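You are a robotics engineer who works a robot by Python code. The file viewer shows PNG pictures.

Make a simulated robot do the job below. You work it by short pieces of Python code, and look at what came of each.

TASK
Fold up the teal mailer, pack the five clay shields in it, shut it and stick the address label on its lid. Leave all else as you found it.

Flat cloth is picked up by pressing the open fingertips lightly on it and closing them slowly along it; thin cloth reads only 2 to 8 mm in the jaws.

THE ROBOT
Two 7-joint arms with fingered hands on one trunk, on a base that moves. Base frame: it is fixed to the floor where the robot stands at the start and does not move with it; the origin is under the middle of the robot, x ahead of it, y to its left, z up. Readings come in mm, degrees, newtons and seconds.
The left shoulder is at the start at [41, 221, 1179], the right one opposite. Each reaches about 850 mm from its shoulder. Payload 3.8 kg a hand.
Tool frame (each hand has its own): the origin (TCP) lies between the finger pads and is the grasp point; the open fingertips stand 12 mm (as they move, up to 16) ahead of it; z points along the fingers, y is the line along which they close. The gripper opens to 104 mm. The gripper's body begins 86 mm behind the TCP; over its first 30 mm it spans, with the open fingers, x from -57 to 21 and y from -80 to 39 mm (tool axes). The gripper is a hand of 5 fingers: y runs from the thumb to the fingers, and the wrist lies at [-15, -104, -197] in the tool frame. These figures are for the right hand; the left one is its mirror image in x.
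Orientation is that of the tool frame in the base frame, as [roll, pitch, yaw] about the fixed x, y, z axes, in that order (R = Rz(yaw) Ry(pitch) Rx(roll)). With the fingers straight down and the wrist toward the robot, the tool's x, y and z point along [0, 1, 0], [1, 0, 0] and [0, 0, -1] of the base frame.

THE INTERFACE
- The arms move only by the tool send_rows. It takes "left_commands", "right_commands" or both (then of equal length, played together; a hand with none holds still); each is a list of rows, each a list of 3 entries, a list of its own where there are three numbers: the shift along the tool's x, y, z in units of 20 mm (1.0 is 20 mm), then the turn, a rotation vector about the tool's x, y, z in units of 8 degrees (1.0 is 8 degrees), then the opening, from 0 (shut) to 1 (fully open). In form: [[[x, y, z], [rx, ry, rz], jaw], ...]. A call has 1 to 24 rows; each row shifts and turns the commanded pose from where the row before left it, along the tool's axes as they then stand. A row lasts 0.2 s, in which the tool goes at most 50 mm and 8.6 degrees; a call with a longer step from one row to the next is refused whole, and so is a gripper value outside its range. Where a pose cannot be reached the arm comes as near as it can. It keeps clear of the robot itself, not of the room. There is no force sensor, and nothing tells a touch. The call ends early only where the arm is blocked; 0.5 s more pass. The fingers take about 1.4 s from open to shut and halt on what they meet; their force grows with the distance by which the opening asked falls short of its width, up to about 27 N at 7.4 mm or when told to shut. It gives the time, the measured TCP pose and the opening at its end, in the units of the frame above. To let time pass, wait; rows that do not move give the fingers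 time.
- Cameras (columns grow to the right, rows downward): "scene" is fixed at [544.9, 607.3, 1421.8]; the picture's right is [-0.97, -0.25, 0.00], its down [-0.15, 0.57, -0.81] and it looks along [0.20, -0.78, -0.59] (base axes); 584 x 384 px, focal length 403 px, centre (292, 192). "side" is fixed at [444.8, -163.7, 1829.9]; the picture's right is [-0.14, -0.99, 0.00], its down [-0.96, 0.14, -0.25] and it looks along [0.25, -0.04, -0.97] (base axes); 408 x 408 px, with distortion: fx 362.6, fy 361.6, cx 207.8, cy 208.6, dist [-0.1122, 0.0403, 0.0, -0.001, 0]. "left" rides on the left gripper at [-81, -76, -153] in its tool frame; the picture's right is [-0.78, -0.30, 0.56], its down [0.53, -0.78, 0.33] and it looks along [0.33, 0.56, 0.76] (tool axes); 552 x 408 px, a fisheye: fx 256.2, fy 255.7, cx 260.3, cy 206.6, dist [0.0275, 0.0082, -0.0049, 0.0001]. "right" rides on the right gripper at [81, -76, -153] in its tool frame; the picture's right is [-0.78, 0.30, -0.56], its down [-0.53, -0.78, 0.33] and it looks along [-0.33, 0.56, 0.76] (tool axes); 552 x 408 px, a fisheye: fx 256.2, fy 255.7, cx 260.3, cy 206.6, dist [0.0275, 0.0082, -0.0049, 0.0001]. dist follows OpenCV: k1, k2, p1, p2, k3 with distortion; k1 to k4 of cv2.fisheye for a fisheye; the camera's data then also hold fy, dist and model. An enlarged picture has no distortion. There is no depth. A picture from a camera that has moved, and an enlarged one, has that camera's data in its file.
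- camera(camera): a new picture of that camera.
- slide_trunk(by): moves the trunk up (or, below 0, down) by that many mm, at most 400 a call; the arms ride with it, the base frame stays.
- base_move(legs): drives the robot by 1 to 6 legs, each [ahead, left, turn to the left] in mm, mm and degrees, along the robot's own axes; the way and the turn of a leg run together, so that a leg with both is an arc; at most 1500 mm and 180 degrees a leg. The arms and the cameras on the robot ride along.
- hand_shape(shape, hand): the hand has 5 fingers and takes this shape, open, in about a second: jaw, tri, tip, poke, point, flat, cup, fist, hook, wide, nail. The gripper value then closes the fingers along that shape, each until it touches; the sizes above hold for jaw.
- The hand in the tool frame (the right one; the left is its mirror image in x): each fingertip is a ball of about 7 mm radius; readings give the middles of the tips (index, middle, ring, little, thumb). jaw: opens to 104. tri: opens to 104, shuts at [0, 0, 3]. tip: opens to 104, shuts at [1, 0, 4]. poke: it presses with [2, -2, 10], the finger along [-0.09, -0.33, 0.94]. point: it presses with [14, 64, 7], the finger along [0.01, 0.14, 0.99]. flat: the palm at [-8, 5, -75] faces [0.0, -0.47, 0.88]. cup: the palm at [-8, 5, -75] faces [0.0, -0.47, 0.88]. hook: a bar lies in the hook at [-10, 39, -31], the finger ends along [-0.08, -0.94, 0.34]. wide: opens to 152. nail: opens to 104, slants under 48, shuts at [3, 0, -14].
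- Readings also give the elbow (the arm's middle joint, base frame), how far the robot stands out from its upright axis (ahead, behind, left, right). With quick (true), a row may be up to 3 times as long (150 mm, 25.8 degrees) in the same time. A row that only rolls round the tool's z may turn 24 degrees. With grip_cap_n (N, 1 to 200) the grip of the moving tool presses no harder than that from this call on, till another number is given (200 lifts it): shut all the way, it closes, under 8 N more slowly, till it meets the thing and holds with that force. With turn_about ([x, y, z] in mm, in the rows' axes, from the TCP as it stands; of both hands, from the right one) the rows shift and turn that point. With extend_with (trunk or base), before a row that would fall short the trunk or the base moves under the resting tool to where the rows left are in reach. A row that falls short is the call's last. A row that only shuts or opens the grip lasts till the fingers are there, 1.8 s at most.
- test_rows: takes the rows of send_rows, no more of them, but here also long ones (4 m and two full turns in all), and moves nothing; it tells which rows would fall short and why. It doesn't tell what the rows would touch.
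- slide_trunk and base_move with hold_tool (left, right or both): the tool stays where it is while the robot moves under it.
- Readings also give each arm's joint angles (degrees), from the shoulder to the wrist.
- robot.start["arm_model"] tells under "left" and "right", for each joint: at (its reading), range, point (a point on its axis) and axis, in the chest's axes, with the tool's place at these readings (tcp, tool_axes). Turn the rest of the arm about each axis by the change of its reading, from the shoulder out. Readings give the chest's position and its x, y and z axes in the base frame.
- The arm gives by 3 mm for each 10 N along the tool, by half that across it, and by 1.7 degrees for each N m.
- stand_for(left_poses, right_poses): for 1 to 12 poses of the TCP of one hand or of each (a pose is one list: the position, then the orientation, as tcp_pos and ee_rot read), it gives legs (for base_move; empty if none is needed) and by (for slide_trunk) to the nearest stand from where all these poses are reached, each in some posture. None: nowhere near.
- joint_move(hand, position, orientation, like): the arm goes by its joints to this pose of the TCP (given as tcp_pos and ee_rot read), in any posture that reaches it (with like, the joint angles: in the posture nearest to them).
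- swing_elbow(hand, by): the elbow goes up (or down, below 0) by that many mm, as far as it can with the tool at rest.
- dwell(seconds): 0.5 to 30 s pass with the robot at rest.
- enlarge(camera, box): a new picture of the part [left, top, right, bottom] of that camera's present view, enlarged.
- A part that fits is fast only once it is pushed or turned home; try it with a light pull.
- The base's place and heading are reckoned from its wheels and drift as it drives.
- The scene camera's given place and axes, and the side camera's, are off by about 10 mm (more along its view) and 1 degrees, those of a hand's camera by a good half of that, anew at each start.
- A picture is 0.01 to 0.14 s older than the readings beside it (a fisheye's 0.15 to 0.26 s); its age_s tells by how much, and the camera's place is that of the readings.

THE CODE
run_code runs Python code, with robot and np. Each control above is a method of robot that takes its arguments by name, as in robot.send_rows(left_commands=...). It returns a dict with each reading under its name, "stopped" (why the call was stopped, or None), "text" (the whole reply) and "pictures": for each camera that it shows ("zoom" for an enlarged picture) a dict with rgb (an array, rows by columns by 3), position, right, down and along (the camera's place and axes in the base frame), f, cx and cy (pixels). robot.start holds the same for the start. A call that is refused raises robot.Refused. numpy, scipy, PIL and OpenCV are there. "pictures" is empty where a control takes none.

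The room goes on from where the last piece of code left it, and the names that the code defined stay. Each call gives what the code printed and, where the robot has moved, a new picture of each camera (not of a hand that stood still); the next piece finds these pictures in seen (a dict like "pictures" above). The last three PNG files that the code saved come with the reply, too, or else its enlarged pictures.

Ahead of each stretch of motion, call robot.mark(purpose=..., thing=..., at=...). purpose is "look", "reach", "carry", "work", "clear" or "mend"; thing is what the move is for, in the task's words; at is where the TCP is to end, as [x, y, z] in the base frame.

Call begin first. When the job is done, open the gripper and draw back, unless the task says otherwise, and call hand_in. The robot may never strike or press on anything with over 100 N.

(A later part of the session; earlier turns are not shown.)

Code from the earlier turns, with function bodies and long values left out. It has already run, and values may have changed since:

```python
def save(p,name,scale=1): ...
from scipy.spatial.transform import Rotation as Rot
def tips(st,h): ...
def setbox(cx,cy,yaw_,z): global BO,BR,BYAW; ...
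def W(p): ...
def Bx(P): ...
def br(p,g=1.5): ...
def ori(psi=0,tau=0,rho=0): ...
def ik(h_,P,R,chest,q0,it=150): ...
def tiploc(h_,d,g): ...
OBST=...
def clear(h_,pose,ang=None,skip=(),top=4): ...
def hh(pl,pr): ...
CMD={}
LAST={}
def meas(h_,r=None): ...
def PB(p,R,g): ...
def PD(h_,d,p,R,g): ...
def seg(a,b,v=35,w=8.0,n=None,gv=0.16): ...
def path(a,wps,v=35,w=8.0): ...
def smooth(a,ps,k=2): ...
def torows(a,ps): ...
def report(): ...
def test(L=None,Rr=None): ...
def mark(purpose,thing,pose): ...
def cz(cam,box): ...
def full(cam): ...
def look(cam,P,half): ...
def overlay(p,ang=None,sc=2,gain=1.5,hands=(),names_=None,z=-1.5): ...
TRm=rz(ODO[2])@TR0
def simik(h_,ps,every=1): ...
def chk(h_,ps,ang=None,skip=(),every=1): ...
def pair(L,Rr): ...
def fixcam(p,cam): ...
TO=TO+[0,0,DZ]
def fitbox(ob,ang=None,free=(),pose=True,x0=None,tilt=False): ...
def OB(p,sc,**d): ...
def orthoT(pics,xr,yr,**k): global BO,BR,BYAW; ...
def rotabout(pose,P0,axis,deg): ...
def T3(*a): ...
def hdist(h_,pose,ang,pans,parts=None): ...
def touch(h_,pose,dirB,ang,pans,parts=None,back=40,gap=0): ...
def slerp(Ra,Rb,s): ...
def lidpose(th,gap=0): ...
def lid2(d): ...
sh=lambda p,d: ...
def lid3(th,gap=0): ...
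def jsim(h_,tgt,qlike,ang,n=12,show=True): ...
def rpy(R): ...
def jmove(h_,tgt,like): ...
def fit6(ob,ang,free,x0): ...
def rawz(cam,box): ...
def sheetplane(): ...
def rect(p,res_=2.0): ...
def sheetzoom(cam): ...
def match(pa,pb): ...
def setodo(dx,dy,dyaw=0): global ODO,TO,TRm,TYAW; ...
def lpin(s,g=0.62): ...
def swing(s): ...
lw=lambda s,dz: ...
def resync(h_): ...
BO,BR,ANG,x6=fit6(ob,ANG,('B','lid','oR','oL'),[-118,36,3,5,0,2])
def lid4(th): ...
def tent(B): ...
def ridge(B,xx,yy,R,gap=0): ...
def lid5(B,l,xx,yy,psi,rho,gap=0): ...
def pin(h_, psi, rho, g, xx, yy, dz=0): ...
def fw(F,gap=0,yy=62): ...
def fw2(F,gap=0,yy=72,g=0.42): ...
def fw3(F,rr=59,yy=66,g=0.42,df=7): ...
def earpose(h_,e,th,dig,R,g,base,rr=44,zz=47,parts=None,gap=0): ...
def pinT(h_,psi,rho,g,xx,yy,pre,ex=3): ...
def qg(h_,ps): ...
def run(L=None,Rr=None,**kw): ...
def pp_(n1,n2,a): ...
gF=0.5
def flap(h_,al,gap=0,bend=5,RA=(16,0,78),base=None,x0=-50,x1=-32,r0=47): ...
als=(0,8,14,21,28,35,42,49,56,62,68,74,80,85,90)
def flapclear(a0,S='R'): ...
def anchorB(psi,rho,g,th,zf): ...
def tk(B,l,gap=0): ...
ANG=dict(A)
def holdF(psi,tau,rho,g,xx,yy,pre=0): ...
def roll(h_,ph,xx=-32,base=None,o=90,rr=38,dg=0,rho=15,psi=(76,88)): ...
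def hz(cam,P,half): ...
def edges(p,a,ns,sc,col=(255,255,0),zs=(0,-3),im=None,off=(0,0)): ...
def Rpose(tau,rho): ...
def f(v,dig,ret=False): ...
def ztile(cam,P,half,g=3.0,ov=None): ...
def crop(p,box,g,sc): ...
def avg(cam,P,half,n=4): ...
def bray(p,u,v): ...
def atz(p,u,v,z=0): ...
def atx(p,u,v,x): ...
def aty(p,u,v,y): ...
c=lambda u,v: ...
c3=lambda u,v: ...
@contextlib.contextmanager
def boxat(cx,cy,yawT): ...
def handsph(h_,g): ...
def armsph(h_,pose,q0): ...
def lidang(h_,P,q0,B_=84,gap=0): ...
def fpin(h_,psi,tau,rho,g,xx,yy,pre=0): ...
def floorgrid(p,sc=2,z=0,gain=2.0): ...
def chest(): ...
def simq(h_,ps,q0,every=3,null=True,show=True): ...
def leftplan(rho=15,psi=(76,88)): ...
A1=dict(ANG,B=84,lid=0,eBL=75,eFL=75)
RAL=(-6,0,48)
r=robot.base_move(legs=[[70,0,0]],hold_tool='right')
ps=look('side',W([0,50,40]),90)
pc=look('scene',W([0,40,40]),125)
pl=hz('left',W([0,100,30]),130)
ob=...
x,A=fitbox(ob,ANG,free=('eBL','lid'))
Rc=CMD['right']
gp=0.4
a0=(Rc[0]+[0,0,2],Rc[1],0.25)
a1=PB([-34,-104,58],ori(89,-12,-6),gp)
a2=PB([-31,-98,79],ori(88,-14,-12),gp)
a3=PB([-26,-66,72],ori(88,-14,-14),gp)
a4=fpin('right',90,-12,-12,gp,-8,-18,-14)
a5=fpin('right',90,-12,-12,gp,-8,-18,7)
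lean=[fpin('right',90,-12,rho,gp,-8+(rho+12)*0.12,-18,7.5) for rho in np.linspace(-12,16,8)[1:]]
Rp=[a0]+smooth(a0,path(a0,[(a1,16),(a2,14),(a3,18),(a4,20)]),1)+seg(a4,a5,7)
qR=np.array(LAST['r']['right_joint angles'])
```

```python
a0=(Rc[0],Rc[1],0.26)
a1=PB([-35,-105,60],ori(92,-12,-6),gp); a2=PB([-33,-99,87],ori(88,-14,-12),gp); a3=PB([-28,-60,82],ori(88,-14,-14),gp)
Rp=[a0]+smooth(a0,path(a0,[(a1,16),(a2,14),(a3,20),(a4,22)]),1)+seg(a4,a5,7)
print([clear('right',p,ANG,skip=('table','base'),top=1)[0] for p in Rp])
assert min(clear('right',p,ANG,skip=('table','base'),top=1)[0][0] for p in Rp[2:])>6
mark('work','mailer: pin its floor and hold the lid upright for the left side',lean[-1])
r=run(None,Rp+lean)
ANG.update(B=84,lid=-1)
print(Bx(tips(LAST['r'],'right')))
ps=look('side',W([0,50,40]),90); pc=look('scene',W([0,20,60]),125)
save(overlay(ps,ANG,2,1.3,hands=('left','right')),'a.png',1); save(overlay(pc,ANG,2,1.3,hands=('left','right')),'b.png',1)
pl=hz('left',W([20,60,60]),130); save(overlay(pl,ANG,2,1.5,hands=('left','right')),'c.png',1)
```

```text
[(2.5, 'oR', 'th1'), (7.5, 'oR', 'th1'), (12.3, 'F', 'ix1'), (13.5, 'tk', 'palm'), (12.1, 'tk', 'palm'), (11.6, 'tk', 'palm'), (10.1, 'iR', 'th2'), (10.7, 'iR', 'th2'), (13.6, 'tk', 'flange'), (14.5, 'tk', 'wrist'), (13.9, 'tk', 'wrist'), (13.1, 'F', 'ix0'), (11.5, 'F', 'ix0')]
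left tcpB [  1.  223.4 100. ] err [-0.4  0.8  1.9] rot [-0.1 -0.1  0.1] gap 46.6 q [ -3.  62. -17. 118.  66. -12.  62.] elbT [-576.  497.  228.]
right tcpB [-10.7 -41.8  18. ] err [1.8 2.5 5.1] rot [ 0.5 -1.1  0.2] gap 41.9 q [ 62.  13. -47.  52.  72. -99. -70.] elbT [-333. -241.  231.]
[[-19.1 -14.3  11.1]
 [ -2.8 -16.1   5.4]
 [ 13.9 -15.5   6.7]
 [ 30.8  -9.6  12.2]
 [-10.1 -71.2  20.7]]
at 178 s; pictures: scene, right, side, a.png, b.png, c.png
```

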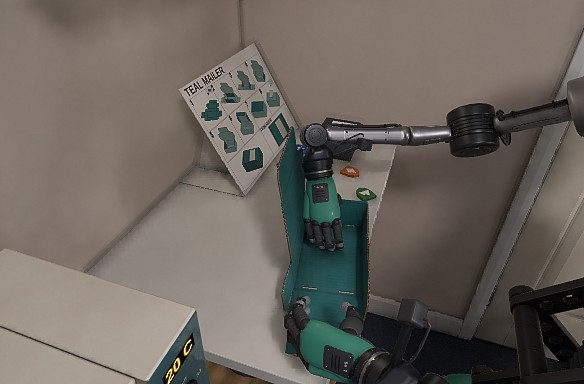

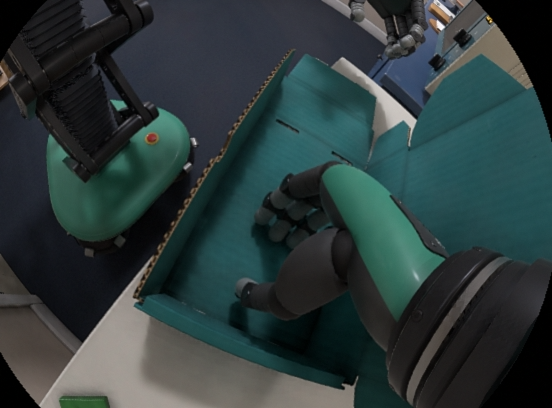

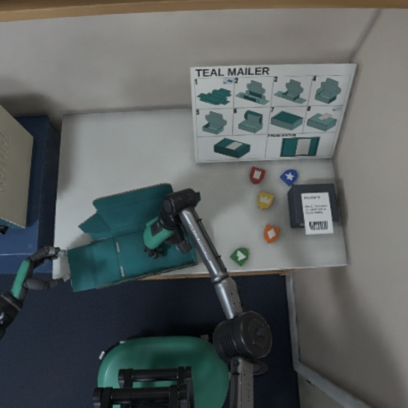

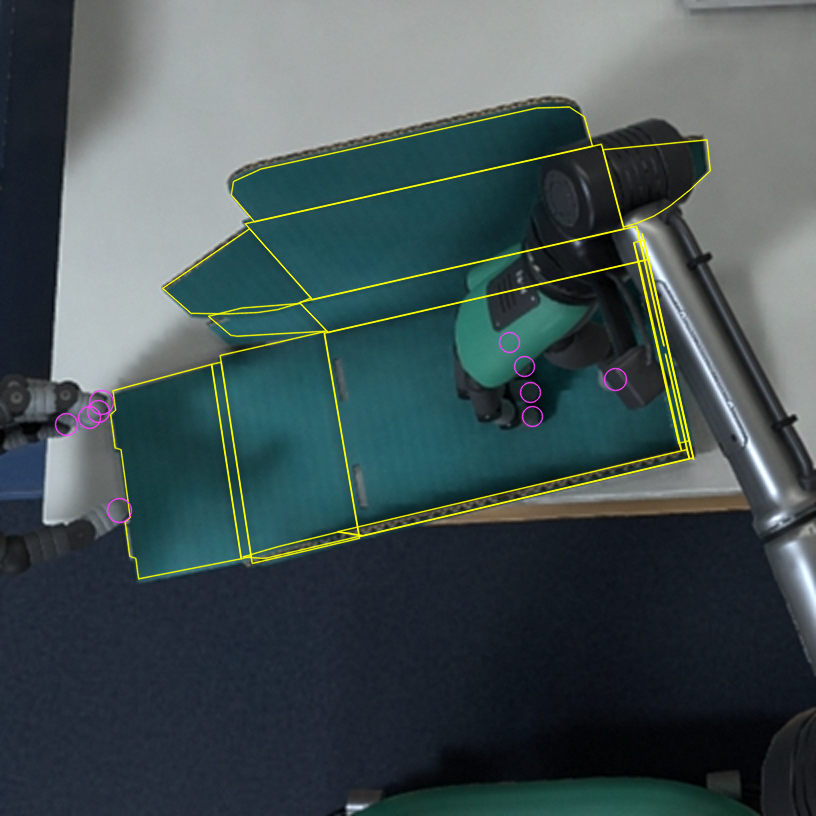

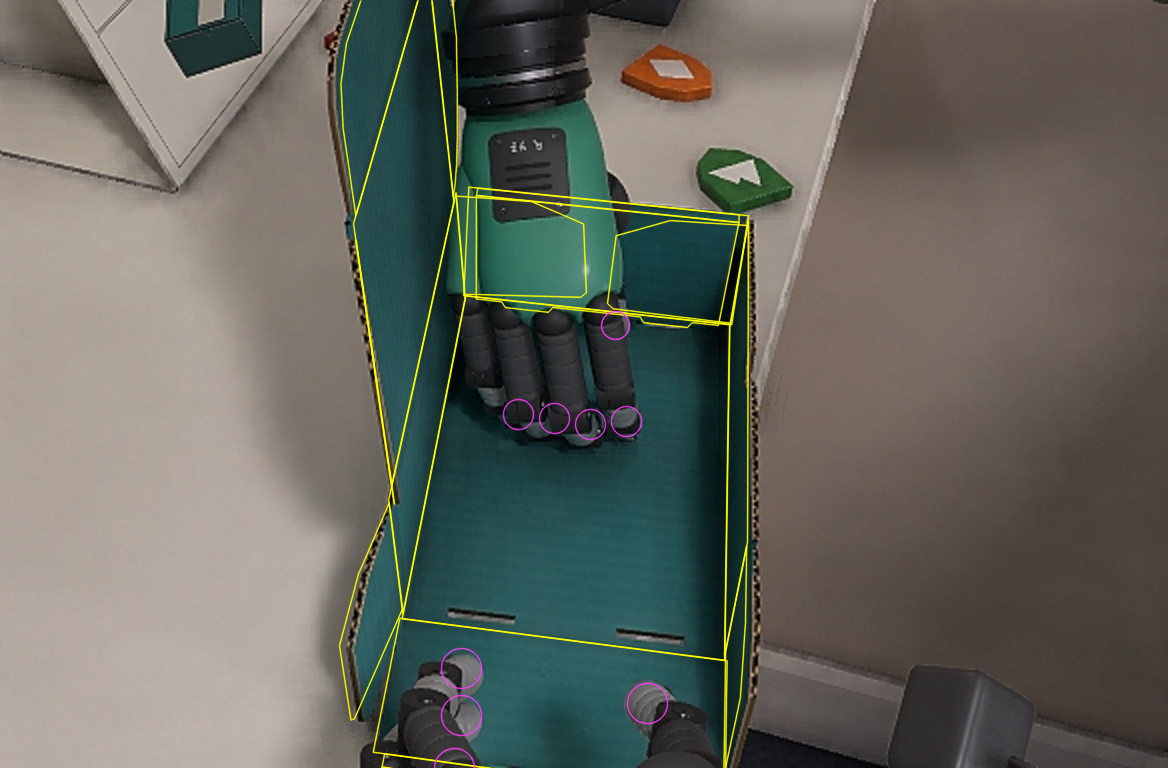

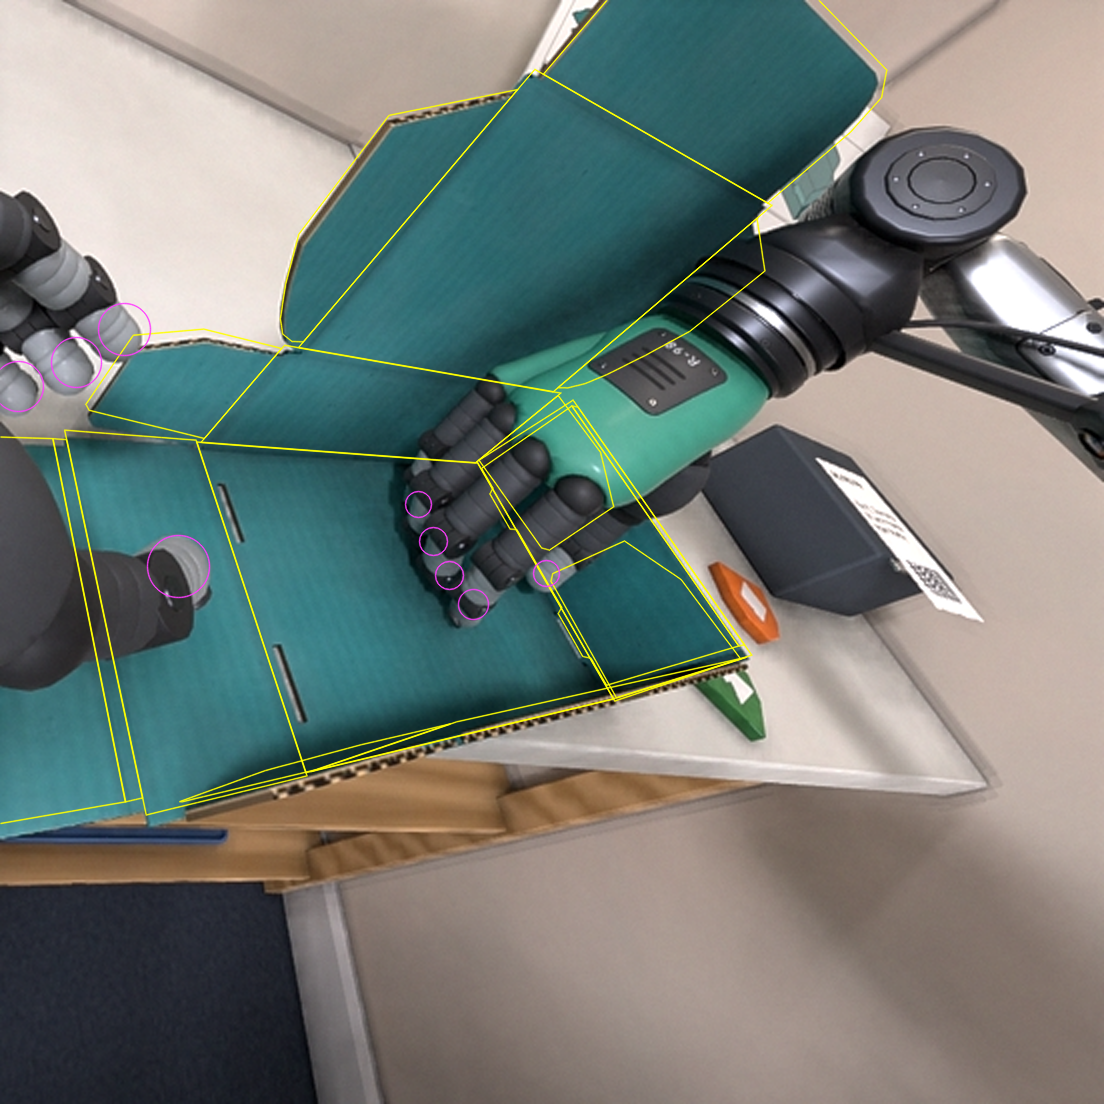

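```python
ob=OB(pc,2,sLB=(481,616),sLF=(650,636),eLB=(349,646))+OB(ps,2,eLB=(208,321),iLB=(112,392),iLF=(137,581),sLF=(360,486),sLB=(341,380),wLm=(162,288),lidL=(246,222))
ob+=OB(pl,2,sLB=(231,514),sLF=(289,684),wLm=(387,120),hL=(297,349))
x,A=fitbox(ob,ANG,free=('eBL','lid','B','wL'))
setbox(x[0],x[1],x[2],TO[2]); ANG.update(A)
print(flapclear(dict(ANG,eBL=90,eFL=90),'L'))
pr=hz('right',W([-30,-20,40]),130); save(overlay(pr,ANG,2,1.8,names_=['F','eFL','oR','sR','B']),'a.png',1)
p2=avg('scene',W([-35,-102,25]),24,3); save(br(p2,3.5),'b.png',2)
pc2=look('scene',W([-67,100,40]),40); save(overlay(pc2,ANG,2,1.6),'c.png',1)
```

```text
centre T [-107.   -30.7   -0. ] yawT 10.31 pitch 0.0 {'eBL': -7.9, 'lid': 1.3, 'B': 81.3, 'wL': 16.7} res [ 1.  -0.3  1.1  0.6 -0.5  1.   0.1  0.4 -0.   0.2 -0.1  0.  -0.1  1.2  0.4  0.3  0.8 -0.  -0.5  0.5  0.4 -2.6  0.4 -1.6  0.6 -1.3  0.4 -0.3]
3.8714559229568906
at 178 s; pictures: a.png, b.png, c.png
```

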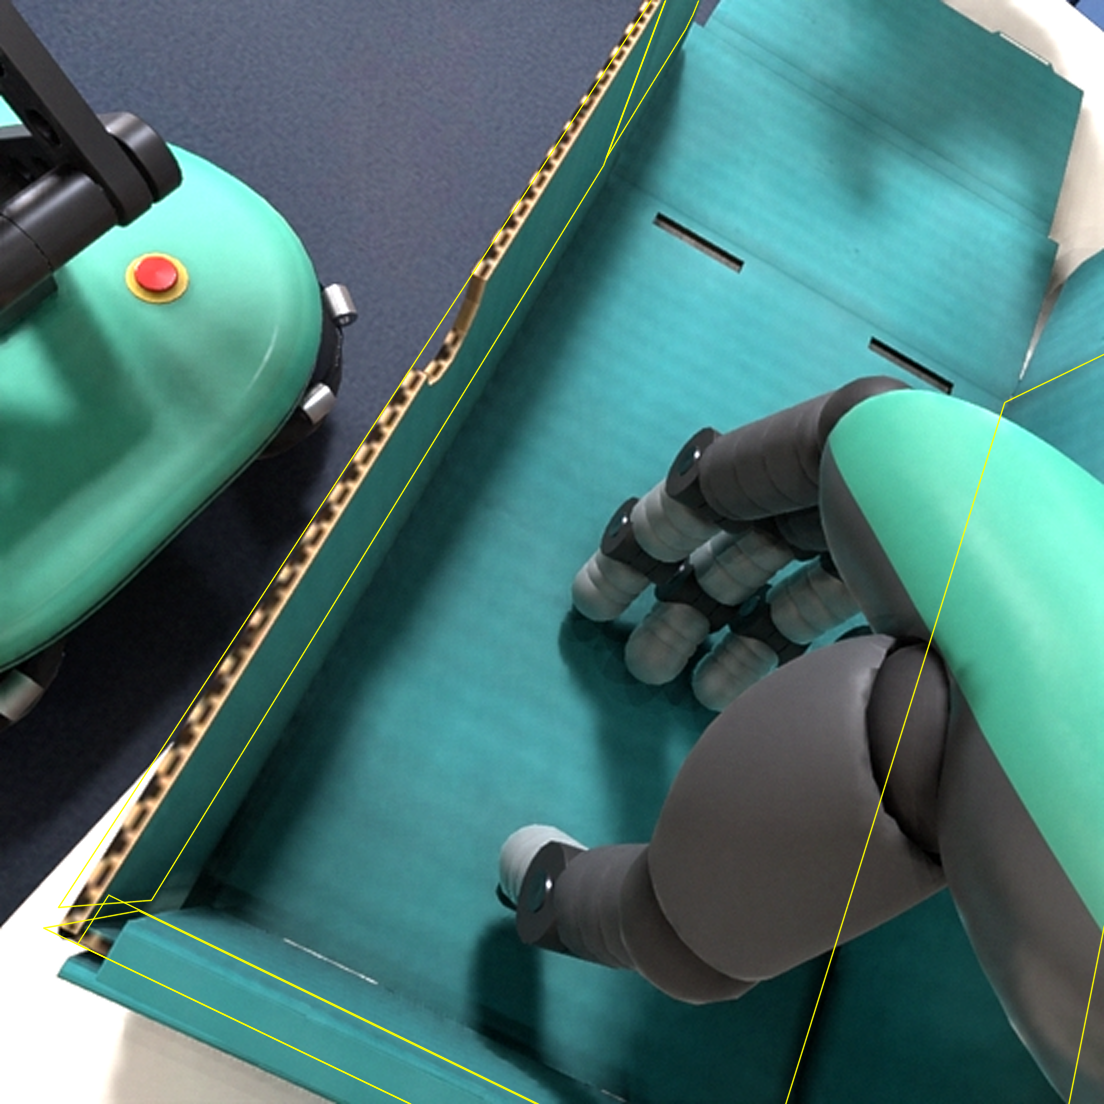

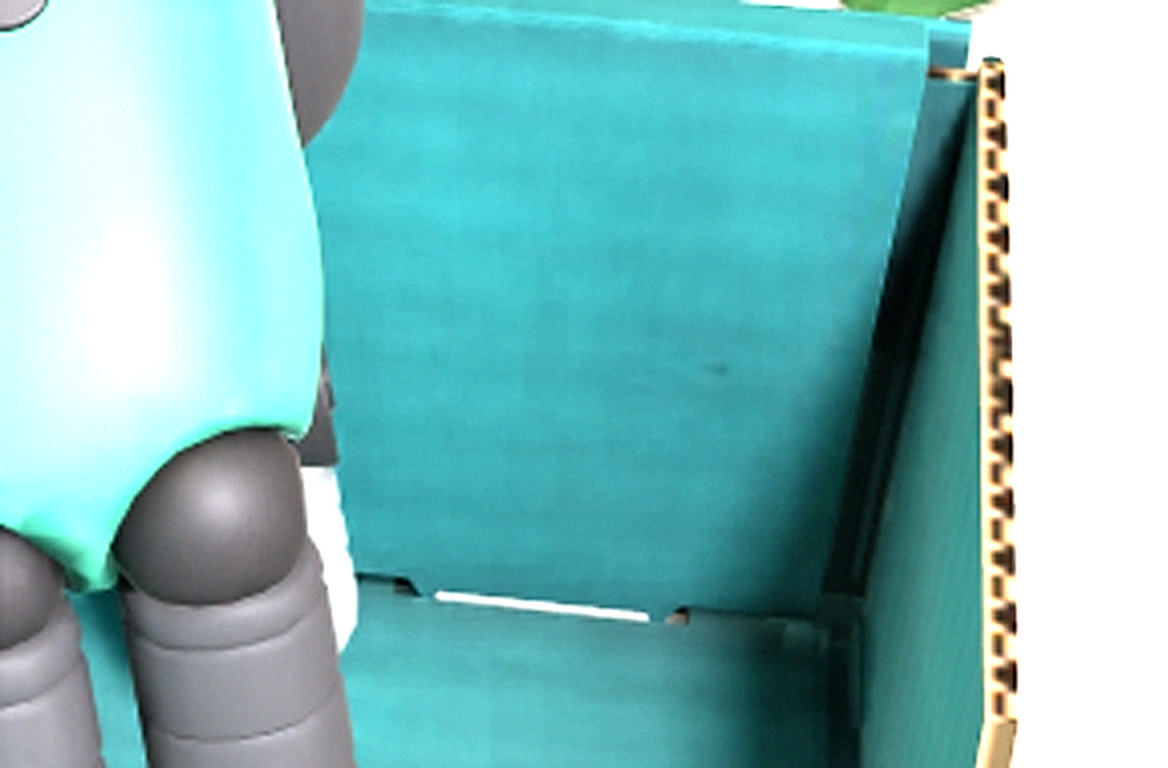

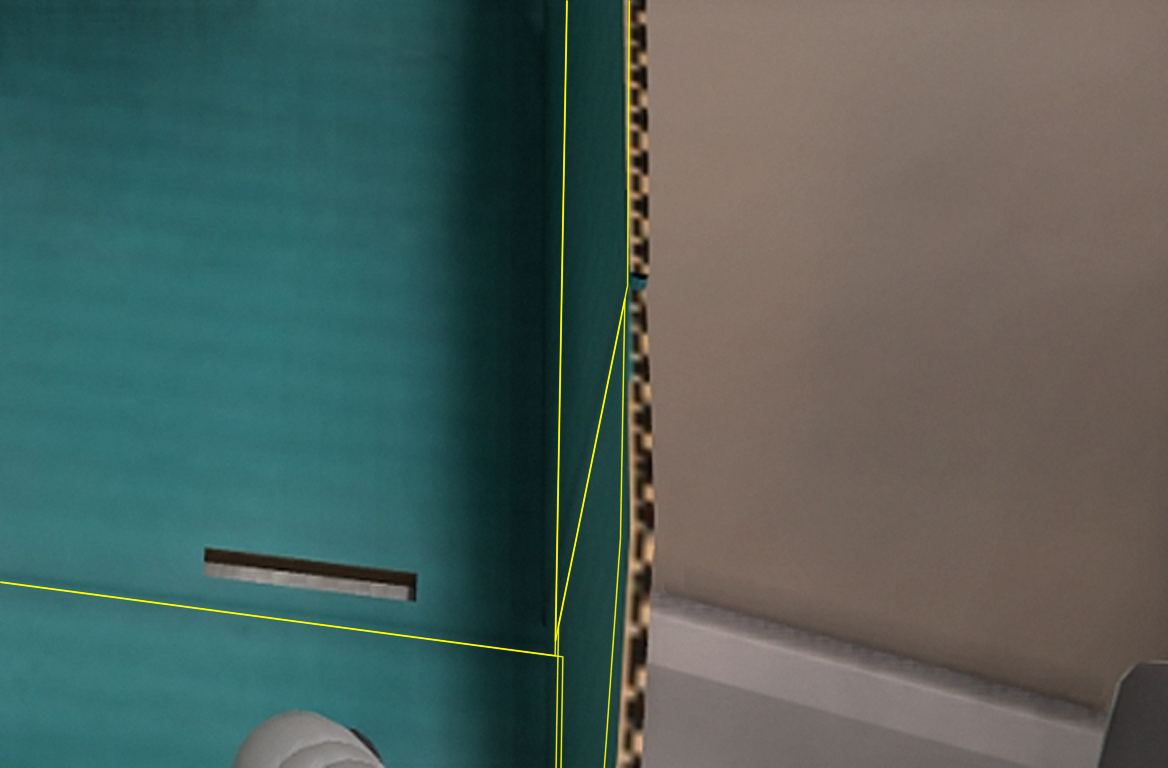

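```python
ANG.update(B=82,lid=0.6,F=87.5,eFL=-2)
OBST['knobs']=([-52,355,20],[-28,440,150])
RB=ori(3,0,-66)
EB=[earpose('left','eBL',th,'th',RB,0.45 if th<130 else 0.38,ANG,zz=46) for th in (-8,10,30,50,70,90,108,125,140)]
pre=earpose('left','eBL',-8,'th',RB,0.45,ANG,zz=46,gap=13)[0]; print(Bx(pre[0]))
Lc=CMD['left']
w1=PB([80,205,88],RB,0.45); w2=sh(pre,[0,30,18])
Lp=smooth(Lc,path(Lc,[(w1,30),(w2,25),(pre,15)]),1)
for p in Lp: print(np.round(Bx(p[0])),clear('left',p,ANG,top=3))
for p,a in EB: print(a['eBL'],np.round(Bx(p[0])),np.round(Bx(p[0]+p[1]@tiploc('left','th',p[2]))),clear('left',p,a,skip=('eBL',),top=3),hh(p,meas('right')+(gp,))[0])
o=simq('left',Lp+[p for p,a in EB],LAST['r']['left_joint angles'],every=2,null=False)
```

```text
[138.5 149.7  47.1]
[ 29. 216.  95.] [(54.8, 'iL', 'lt2'), (56.5, 'table', 'lt1'), (56.8, 'wL', 'ix2')]
[ 54. 211.  91.] [(48.5, 'eBL', 'md2'), (53.1, 'table', 'lt1'), (54.1, 'iL', 'lt1')]
[ 78. 204.  87.] [(47.2, 'eBL', 'md2'), (48.7, 'table', 'lt1'), (54.6, 'wL', 'th2')]
[ 99. 197.  80.] [(35.5, 'eBL', 'th2'), (42.1, 'table', 'lt1'), (48.2, 'wL', 'th2')]
[119. 188.  73.] [(22.7, 'eBL', 'th2'), (34.5, 'table', 'lt1'), (39.9, 'knobs', 'flange')]
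[134. 179.  66.] [(20.2, 'eBL', 'th2'), (27.3, 'table', 'lt1'), (35.8, 'knobs', 'flange')]
[138. 170.  59.] [(19.0, 'eBL', 'th2'), (20.9, 'table', 'lt1'), (38.2, 'knobs', 'flange')]
[138. 160.  53.] [(14.9, 'table', 'lt1'), (16.0, 'eBL', 'th2'), (45.3, 'knobs', 'flange')]
[138. 150.  47.] [(8.9, 'table', 'lt1'), (13.1, 'eBL', 'th1'), (43.4, 'B', 'th2')]
-8 [124. 152.  47.] [ 94. 148.  46.] [(8.9, 'table', 'lt1'), (37.5, 'B', 'th2'), (38.6, 'wL', 'th2')] 136.6
10 [106. 155.  47.] [ 75. 151.  46.] [(8.9, 'table', 'lt1'), (35.7, 'wL', 'th2'), (36.5, 'B', 'th2')] 133.4
30 [ 90. 152.  47.] [ 59. 148.  46.] [(8.9, 'table', 'lt1'), (35.4, 'wL', 'th2'), (36.2, 'B', 'th2')] 126.7
50 [ 76. 145.  47.] [ 45. 141.  46.] [(8.9, 'table', 'lt1'), (31.2, 'oL', 'lt2'), (32.2, 'iL', 'lt0')] 116.6
70 [ 66. 133.  47.] [ 35. 129.  46.] [(8.9, 'table', 'lt1'), (20.2, 'oL', 'lt1'), (23.5, 'B', 'ix2')] 103.0
90 [ 61. 119.  47.] [ 30. 115.  46.] [(8.9, 'table', 'lt1'), (10.4, 'B', 'ix2'), (15.6, 'oL', 'lt1')] 88.0
108 [ 60. 105.  47.] [ 29. 101.  46.] [(7.8, 'B', 'ix2'), (8.9, 'table', 'lt1'), (11.3, 'lid', 'ix2')] 74.4
125 [64. 92. 47.] [33. 88. 46.] [(8.9, 'table', 'lt1'), (11.1, 'B', 'ix2'), (13.7, 'lid', 'ix2')] 62.8
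140 [66. 82. 47.] [39. 78. 46.] [(8.8, 'table', 'lt1'), (9.9, 'B', 'ix2'), (10.9, 'wL', 'palm')] 54.3
0 [ 29. 216.  95.] [  9.  62. -27. 112.  73. -11.  56.] dq 12 e 0 elb [-550.  494.  227.]
2 [ 78. 204.  87.] [ 23.  55. -36. 100.  89. -15.  38.] dq 8 e 0 elb [-508.  473.  211.]
4 [119. 188.  73.] [ 29.  46. -36.  88.  94. -19.  29.] dq 6 e 0 elb [-476.  440.  188.]
6 [138. 170.  59.] [ 33.  40. -37.  81.  94. -21.  24.] dq 2 e 0 elb [-456.  416.  177.]
8 [138. 150.  47.] [ 34.  37. -39.  79.  92. -19.  25.] dq 1 e 0 elb [-449.  403.  171.]
10 [106. 155.  47.] [ 30.  43. -41.  87.  87. -15.  33.] dq 5 e 0 elb [-472.  426.  176.]
12 [ 76. 145.  47.] [ 25.  44. -40.  94.  70. -13.  50.] dq 10 e 0 elb [-489.  433.  174.]
14 [ 61. 119.  47.] [ 21.  39. -36.  97.  56. -17.  58.] dq 6 e 0 elb [-499.  412.  152.]
16 [64. 92. 47.] [ 21.  33. -35.  96.  50. -20.  59.] dq 3 e 0 elb [-492.  388.  138.]
17 [66. 82. 47.] [ 22.  31. -35.  95.  49. -20.  60.] dq 2 e 0 elb [-488.  379.  134.]
at 178 s; pictures: none, as the robot has not moved
```

```python
EB=[earpose('left','eBL',th,'th',RB,0.45,ANG,zz=46) for th in (-8,10,30,50,70,90,108,125,141)]
A2=dict(ANG,eBL=72); RFo=ori(-12,0,-48)
EF=[earpose('left','eFL',th,'ix',RFo,0.45,A2,zz=44,rr=np.interp(th,[0,140],[43,49])) for th in (-2,20,40,60,80,100,120,141)]
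preF=earpose('left','eFL',-2,'ix',RFo,0.45,A2,zz=44,rr=43,gap=9)[0]
e_=EB[-1][0]
t1=PB([60,122,49],RB,0.45); t2=PB([25,168,52],slerp(RB,RFo,.3),0.45); t3=PB([-60,203,54],slerp(RB,RFo,.7),0.45); t4=PB([-128,200,50],RFo,0.45)
TR=smooth(e_,path(e_,[(t1,21),(t2,30),(t3,32),(t4,26),(preF,18)]),1)
for p in TR: print(np.round(Bx(p[0])),clear('left',p,A2,top=3))
for p,a in EF: print(a['eFL'],np.round(Bx(p[0])),clear('left',p,a,skip=('eFL',),top=3),hh(p,meas('right')+(gp,))[0])
Lall=Lp+[p for p,a in EB]+TR+[p for p,a in EF]
o=simq('left',Lall,LAST['r']['left_joint angles'],every=3,null=False); test(Lall,None)
```

```text
[ 65. 102.  48.] [(-11.3, 'eBL', 'th1'), (9.8, 'table', 'lt1'), (12.3, 'B', 'ix2')]
[ 57. 123.  49.] [(-6.7, 'eBL', 'th2'), (9.1, 'B', 'ix2'), (11.5, 'table', 'lt1')]
[ 43. 145.  50.] [(8.8, 'eBL', 'th2'), (13.2, 'iL', 'lt1'), (13.2, 'oL', 'lt2')]
[ 22. 165.  52.] [(15.1, 'iL', 'lt1'), (18.1, 'table', 'lt1'), (19.8, 'sL', 'lt2')]
[ -3. 180.  53.] [(17.9, 'iL', 'lt2'), (20.9, 'table', 'lt2'), (23.8, 'sL', 'rg2')]
[-32. 191.  53.] [(17.4, 'eFL', 'th2'), (20.1, 'iL', 'lt2'), (23.1, 'table', 'lt2')]
[-59. 200.  54.] [(21.6, 'iL', 'lt2'), (24.6, 'table', 'lt2'), (30.1, 'eFL', 'th2')]
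[-83. 202.  53.] [(21.5, 'eFL', 'ix2'), (22.0, 'iL', 'lt2'), (30.3, 'table', 'lt2')]
[-105.  201.   51.] [(14.4, 'eFL', 'ix2'), (22.4, 'iL', 'lt2'), (35.5, 'sL', 'rg2')]
[-123.  197.   50.] [(20.1, 'eFL', 'ix2'), (28.9, 'iL', 'lt2'), (38.5, 'sL', 'rg2')]
[-131.  187.   47.] [(19.1, 'eFL', 'ix2'), (31.1, 'iL', 'rg1'), (37.3, 'oL', 'rg2')]
[-135.  173.   45.] [(14.0, 'eFL', 'md1'), (30.5, 'iL', 'rg1'), (32.1, 'oL', 'rg2')]
[-138.  160.   42.] [(9.0, 'eFL', 'md1'), (28.0, 'oL', 'rg1'), (30.4, 'iL', 'rg1')]
-2 [-127.  161.   42.] [(22.1, 'oL', 'rg2'), (23.5, 'iL', 'rg1'), (23.5, 'sL', 'rg1')] 149.1
20 [-98. 166.  42.] [(13.4, 'iL', 'lt2'), (14.3, 'oL', 'rg2'), (14.3, 'sL', 'rg2')] 140.7
40 [-78. 161.  42.] [(13.4, 'iL', 'lt2'), (14.3, 'oL', 'rg2'), (14.8, 'sL', 'rg2')] 129.7
60 [-62. 149.  42.] [(13.4, 'sL', 'lt2'), (13.5, 'iL', 'lt2'), (13.8, 'oL', 'lt2')] 114.2
80 [-53. 135.  42.] [(13.4, 'oL', 'lt2'), (14.9, 'sL', 'lt2'), (16.1, 'iL', 'lt2')] 99.1
100 [-49. 119.  42.] [(6.4, 'eBL', 'md1'), (12.1, 'F', 'th2'), (13.4, 'oL', 'lt2')] 82.6
120 [-51. 102.  42.] [(0.4, 'eBL', 'md0'), (4.0, 'F', 'th2'), (13.4, 'oL', 'lt2')] 66.2
141 [-60.  86.  42.] [(6.2, 'F', 'th1'), (8.3, 'eBL', 'rg0'), (13.4, 'oL', 'lt2')] 52.7
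0 [ 29. 216.  95.] [  9.  62. -27. 112.  73. -11.  56.] dq 12 e 0 elb [-550.  494.  227.]
3 [ 99. 197.  80.] [ 26.  50. -36.  94.  92. -17.  33.] dq 6 e 0 elb [-491.  457.  198.]
6 [138. 170.  59.] [ 33.  40. -37.  81.  94. -21.  24.] dq 2 e 0 elb [-456.  416.  177.]
9 [124. 152.  47.] [ 32.  39. -40.  83.  90. -17.  28.] dq 4 e 0 elb [-459.  413.  172.]
12 [ 76. 145.  47.] [ 25.  44. -40.  94.  70. -13.  50.] dq 10 e 0 elb [-489.  433.  174.]
15 [ 60. 105.  47.] [ 21.  36. -35.  97.  53. -19.  59.] dq 4 e 0 elb [-498.  399.  143.]
18 [ 65. 102.  48.] [ 22.  35. -35.  96.  53. -19.  59.] dq 4 e 0 elb [-493.  397.  143.]
21 [ 22. 165.  52.] [ 18.  53. -37. 107.  65. -16.  54.] dq 7 e 0 elb [-522.  466.  195.]
24 [-59. 200.  54.] [  4.  69. -31. 122.  60. -14.  59.] dq 6 e 0 elb [-563.  510.  255.]
27 [-123.  197.   50.] [-13.  72. -20. 132.  44. -17.  68.] dq 5 e 0 elb [-591.  517.  271.]
30 [-138.  160.   42.] [-10.  60. -24. 133.  37. -26.  66.] dq 4 e 0 elb [-601.  491.  220.]
33 [-78. 161.  42.] [  6.  60. -32. 124.  50. -27.  59.] dq 6 e 0 elb [-557.  487.  215.]
36 [-49. 119.  42.] [ 15.  49. -37. 117.  47. -34.  57.] dq 4 e 0 elb [-527.  451.  177.]
38 [-60.  86.  42.] [ 16.  42. -38. 118.  39. -38.  61.] dq 4 e 0 elb [-523.  426.  155.]
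left 39 every row is in reach
left fingertips at the last pose, as now bent (base frame): [[567.0, 28.0, 849.0], [568.0, 39.0, 837.0], [571.0, 54.0, 827.0], [575.0, 71.0, 824.0], [506.0, 40.0, 845.0]]
at 178 s; pictures: scene, side
```

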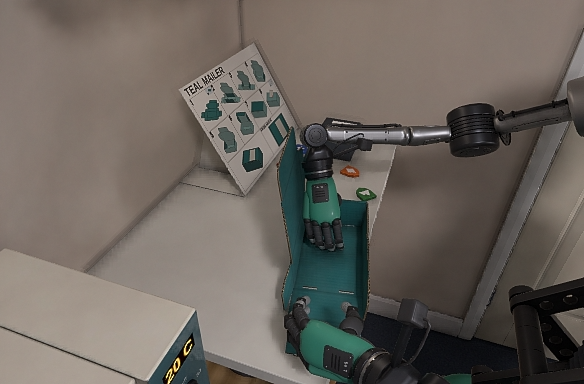

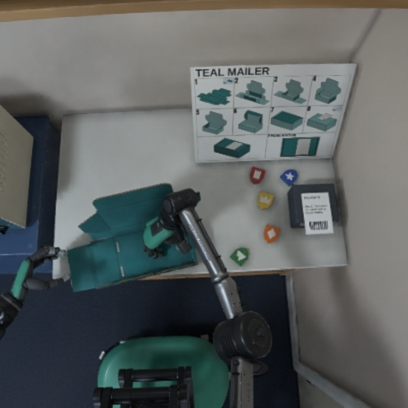

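```python
EF=[earpose('left','eFL',th,'ix',RFo,0.5,A2,zz=44,rr=np.interp(th,[0,140],[43,49])) for th in (-2,20,40,60,80,100,120,141)]
preF=earpose('left','eFL',-2,'ix',RFo,0.5,A2,zz=44,rr=43,gap=9)[0]
t3=(t3[0],t3[1],0.5); t4=(t4[0],t4[1],0.5)
TR=smooth(e_,path(e_,[(t1,21),(t2,30),(t3,32),(t4,26),(preF,18)]),1)
mark('work','mailer: fold the back left ear in',EB[-1][0])
r=run(Lp+[p for p,a in EB],None)
pl=hz('left',W([40,90,40]),110); save(overlay(pl,EB[-1][1],2,1.6,names_=['eBL','B','base']),'a.png',1)
if not r['stopped']:
    mark('reach','mailer: front left ear',preF); r=run(TR,None)
pl=hz('left',W([0,120,30]),130); save(overlay(pl,A2,2,1.6,hands=('left',)),'b.png',1)
ps=look('side',W([0,90,40]),70); save(overlay(ps,A2,2,1.5,hands=('left',)),'c.png',1)
```

```text
left tcpB [67.8 82.3 49.4] err [-2.4  0.7  2.3] rot [ 0.1 -0.1 -0.2] gap 47.7 q [ 21.  29. -32.  94.  50. -22.  56.] elbT [-487.  372.  128.]
right tcpB [ -9.3 -43.   18.7] err [0.8 1.8 5.8] rot [ 0.6 -1.3  0.1] gap 41.9 q [ 62.  13. -47.  52.  72. -99. -70.] elbT [-337. -245.  231.]
left tcpB [-140.8  161.1   43.3] err [-1.1  0.3  1.6] rot [0.1 0.  0. ] gap 51.4 q [-13.  58. -21. 134.  38. -28.  63.] elbT [-608.  483.  214.]
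right tcpB [ -8.  -43.6  20.9] err [2.1 1.2 8. ] rot [ 0.5 -1.3  0.1] gap 41.3 q [ 62.  13. -47.  53.  72. -99. -69.] elbT [-335. -245.  229.]
at 186 s; pictures: scene, left, side, a.png, b.png, c.png
```

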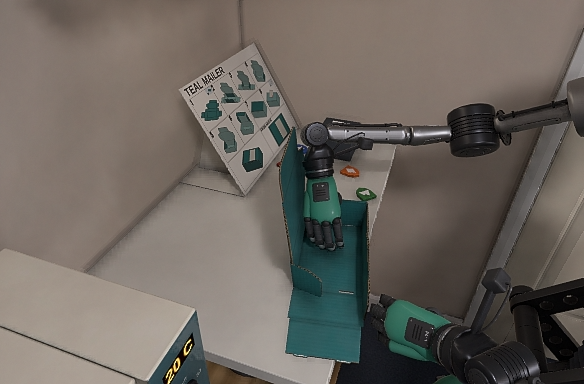

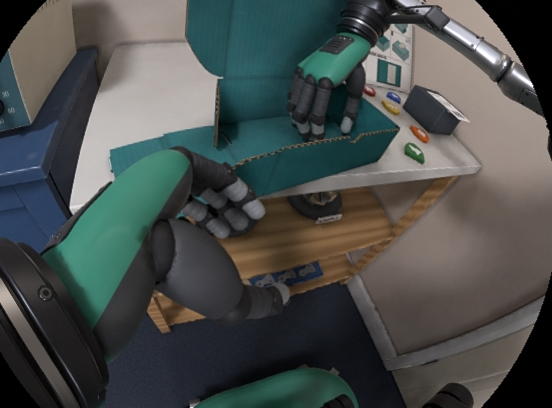

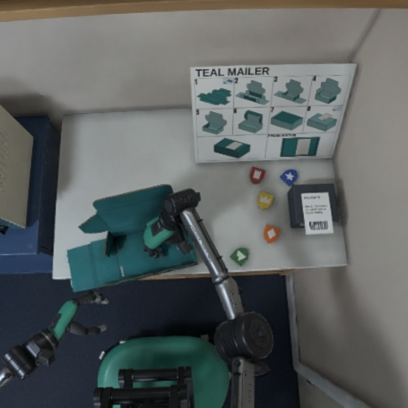

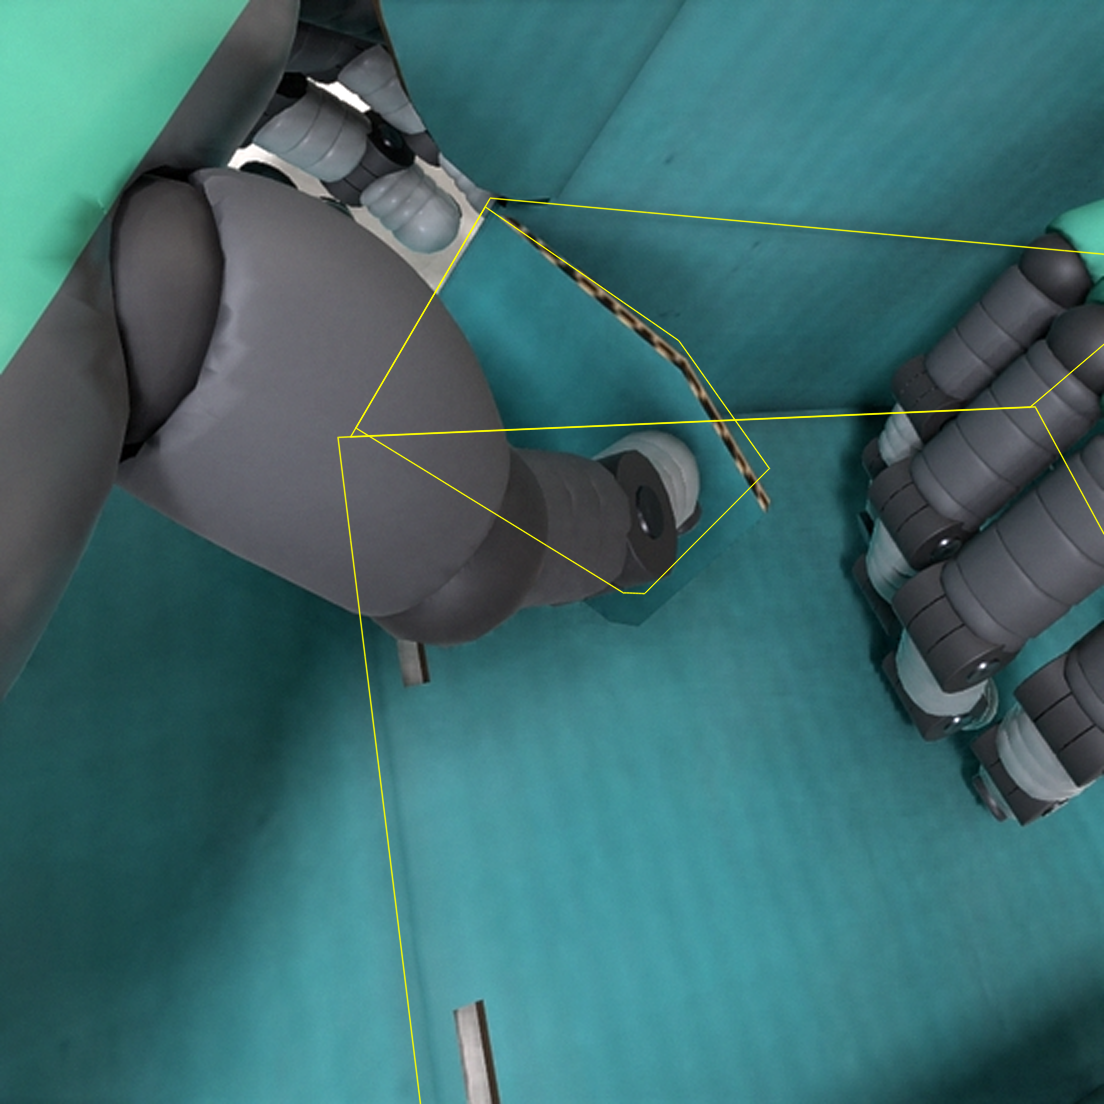

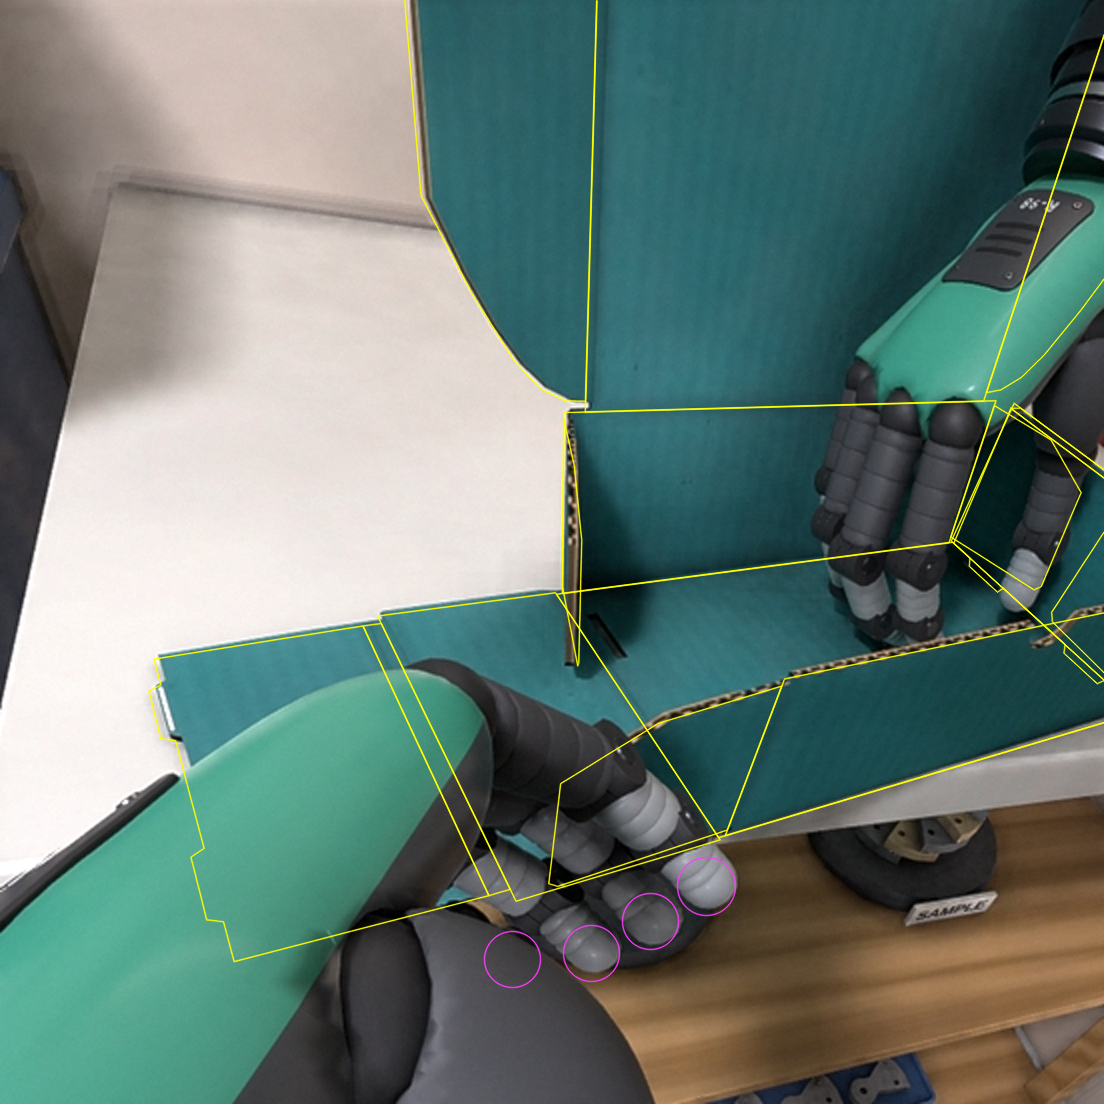

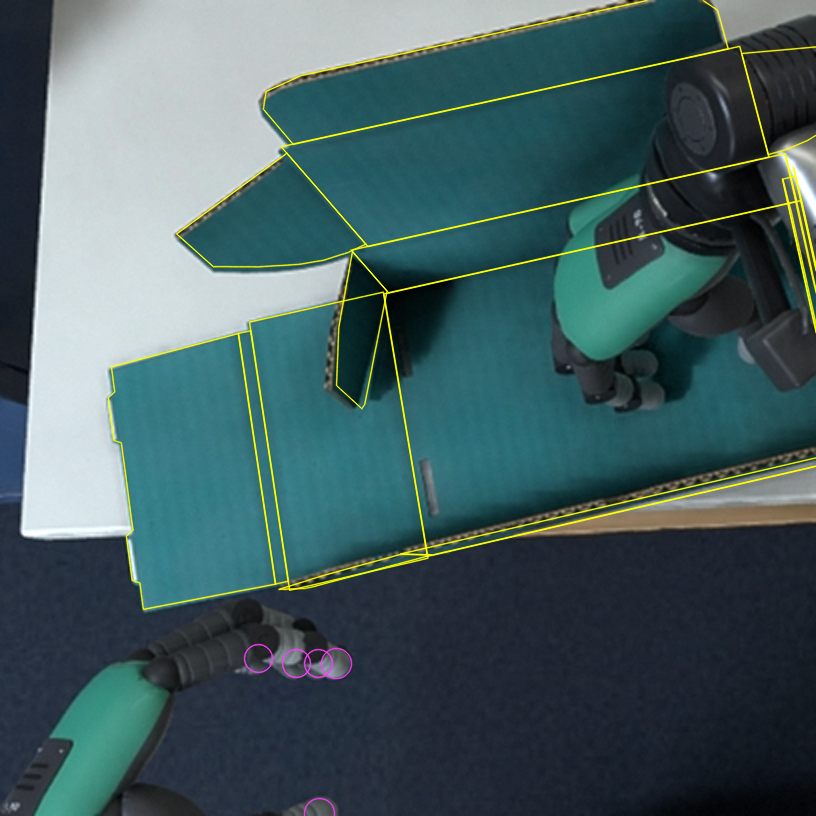

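```python
ANG['eBL']=69; A1=dict(ANG,eFL=70)
def flapL(al,gap=0):
    a=dict(A1); e=max(69,90-0 if al>84 else 69); a.update(eBL=e,eFL=e)
    return flap('left',al,gap=gap,RA=RAL,x0=-55,r0=52,base=a)
f0=flapL(0,11)[0]; print(Bx(f0[0]),clear('left',f0,A1))
e_=EF[-1][0]
u1=PB([-60,125,46],RFo,0.5); u2=PB([-92,175,46],slerp(RFo,BR.T@f0[1],.4),0.5); u3=PB([-128,232,10],slerp(RFo,BR.T@f0[1],.9),0.5); u4=sh(f0,[-30,2,0])
TR=smooth(e_,path(e_,[(u1,20),(u2,30),(u3,28),(u4,22),(f0,15)]),1)
for p in TR: print(np.round(Bx(p[0])),clear('left',p,A1,top=3))
FL=[flapL(al) for al in als]
for p,a in FL: print(a['oL'],np.round(Bx(p[0])),np.round(Bx(p[0]+p[1]@tiploc('left','ix',gF))),clear('left',p,a,skip=('iL',),top=2))
o=simq('left',[p for p,a in EF]+TR+path(f0,[p for p,a in FL]),LAST['r']['left_joint angles'],every=3,null=False)
```

```text
[-88.2 238.3 -51.9] [(11.1, 'iL', 'ix0'), (13.2, 'table', 'ix1'), (62.1, 'sL', 'ix2'), (67.1, 'oL', 'ix2')]
[-61. 106.  44.] [(-9.2, 'eFL', 'rg2'), (10.2, 'eBL', 'md0'), (15.7, 'oL', 'lt2')]
[-64. 126.  45.] [(-7.5, 'eFL', 'ix2'), (17.3, 'oL', 'lt2'), (20.3, 'sL', 'lt1')]
[-76. 150.  46.] [(13.9, 'eFL', 'ix2'), (17.8, 'iL', 'lt2'), (17.8, 'sL', 'lt2')]
[-91. 174.  43.] [(14.8, 'iL', 'lt2'), (16.1, 'sL', 'rg2'), (18.2, 'oL', 'rg2')]
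[-104.  194.   34.] [(7.8, 'iL', 'lt2'), (20.7, 'sL', 'md2'), (23.5, 'oL', 'md2')]
[-116.  213.   22.] [(5.8, 'iL', 'rg1'), (31.8, 'sL', 'ix2'), (34.0, 'oL', 'ix2')]
[-124.  228.    8.] [(11.3, 'iL', 'md1'), (41.7, 'sL', 'ix2'), (44.7, 'oL', 'ix2')]
[-125.  235.  -11.] [(12.4, 'iL', 'ix1'), (47.3, 'sL', 'ix2'), (48.8, 'table', 'ix1')]
[-121.  238.  -31.] [(9.8, 'iL', 'ix1'), (45.6, 'table', 'ix1'), (54.4, 'sL', 'ix2')]
[-117.  239.  -47.] [(14.4, 'iL', 'ix1'), (41.2, 'table', 'ix1'), (61.9, 'sL', 'ix2')]
[-108.  240.  -52.] [(15.2, 'iL', 'ix1'), (33.1, 'table', 'ix1'), (63.6, 'sL', 'ix2')]
[-98. 239. -52.] [(13.6, 'iL', 'ix0'), (23.1, 'table', 'ix1'), (62.6, 'sL', 'ix2')]
[-88. 238. -52.] [(11.1, 'iL', 'ix0'), (13.2, 'table', 'ix1'), (62.1, 'sL', 'ix2')]
0 [-88. 238. -36.] [-55. 235. -34.] [(13.2, 'table', 'ix1'), (52.6, 'sL', 'ix2')]
8 [-88. 240.  -8.] [-55. 237.  -5.] [(15.5, 'table', 'md1'), (48.0, 'sL', 'ix2')]
14 [-87. 238.  12.] [-54. 235.  14.] [(17.5, 'table', 'md1'), (45.6, 'sL', 'ix2')]
21 [-84. 236.  28.] [-52. 230.  34.] [(20.9, 'table', 'rg2'), (43.7, 'sL', 'ix2')]
28 [-80. 232.  41.] [-50. 222.  50.] [(29.4, 'table', 'rg2'), (42.1, 'sL', 'ix2')]
35 [-76. 226.  51.] [-48. 214.  64.] [(40.8, 'sL', 'ix2'), (41.1, 'table', 'rg2')]
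42 [-71. 219.  60.] [-46. 203.  76.] [(39.7, 'sL', 'ix2'), (45.8, 'oL', 'ix2')]
49 [-65. 210.  69.] [-44. 192.  87.] [(38.8, 'sL', 'ix2'), (45.0, 'oL', 'ix2')]
56 [-59. 199.  77.] [-42. 179.  97.] [(38.0, 'sL', 'ix2'), (44.1, 'oL', 'md2')]
62 [-53. 188.  83.] [-40. 166. 104.] [(36.4, 'sL', 'md2'), (42.4, 'oL', 'md2')]
68 [-47. 177.  87.] [-38. 154. 110.] [(35.3, 'sL', 'md2'), (41.4, 'oL', 'md2')]
74 [-41. 166.  91.] [-37. 142. 113.] [(35.2, 'sL', 'md2'), (41.4, 'oL', 'md2')]
80 [-35. 154.  94.] [-35. 129. 116.] [(35.6, 'sL', 'md2'), (41.8, 'oL', 'md2')]
85 [-30. 144.  95.] [-33. 119. 117.] [(35.6, 'sL', 'ix2'), (41.7, 'oL', 'th2')]
90 [-25. 134.  96.] [-32. 109. 117.] [(35.3, 'sL', 'ix2'), (37.6, 'oL', 'th2')]
0 [-128.  161.   42.] [ -9.  58. -23. 132.  41. -28.  61.] dq 4 e 0 elb [-601.  485.  211.]
3 [-64. 149.  42.] [  8.  54. -31. 121.  52. -31.  54.] dq 5 e 0 elb [-552.  470.  193.]
6 [-54. 102.  42.] [ 14.  43. -35. 117.  44. -37.  56.] dq 4 e 0 elb [-530.  431.  158.]
9 [-64. 126.  45.] [  9.  48. -32. 121.  45. -35.  58.] dq 4 e 0 elb [-548.  451.  173.]
12 [-104.  194.   34.] [-18.  55. -14. 131.  30. -28.  72.] dq 10 e 0 elb [-629.  479.  207.]
15 [-125.  235.  -11.] [-33.  49.  -7. 129.  21. -20.  73.] dq 3 e 0 elb [-684.  463.  208.]
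18 [-108.  240.  -52.] [-27.  47. -13. 120.  21. -16.  72.] dq 2 e 0 elb [-670.  452.  189.]
21 [-88. 238. -36.] [-23.  49. -13. 120.  24. -18.  73.] dq 3 e 0 elb [-654.  460.  190.]
24 [-86. 237.  20.] [-26.  55.  -7. 128.  26. -20.  74.] dq 4 e 0 elb [-650.  481.  216.]
27 [-80. 232.  41.] [-24.  62.  -9. 127.  26. -10.  70.] dq 3 e 0 elb [-630.  500.  240.]
30 [-73. 223.  56.] [-17.  68. -16. 124.  24.   0.  66.] dq 3 e 0 elb [-604.  511.  258.]
33 [-65. 210.  69.] [ -3.  72. -28. 121.  19.   9.  64.] dq 5 e 0 elb [-575.  517.  270.]
36 [-53. 188.  83.] [ 17.  71. -45. 115.   6.  18.  67.] dq 9 e 0 elb [-542.  513.  269.]
39 [-35. 154.  94.] [ 35.  64. -56. 105. -12.  31.  69.] dq 6 e 0 elb [-497.  494.  251.]
41 [-25. 134.  96.] [ 41.  58. -59.  99. -20.  38.  67.] dq 4 e 0 elb [-470.  477.  241.]
at 186 s; pictures: none, as the robot has not moved
```

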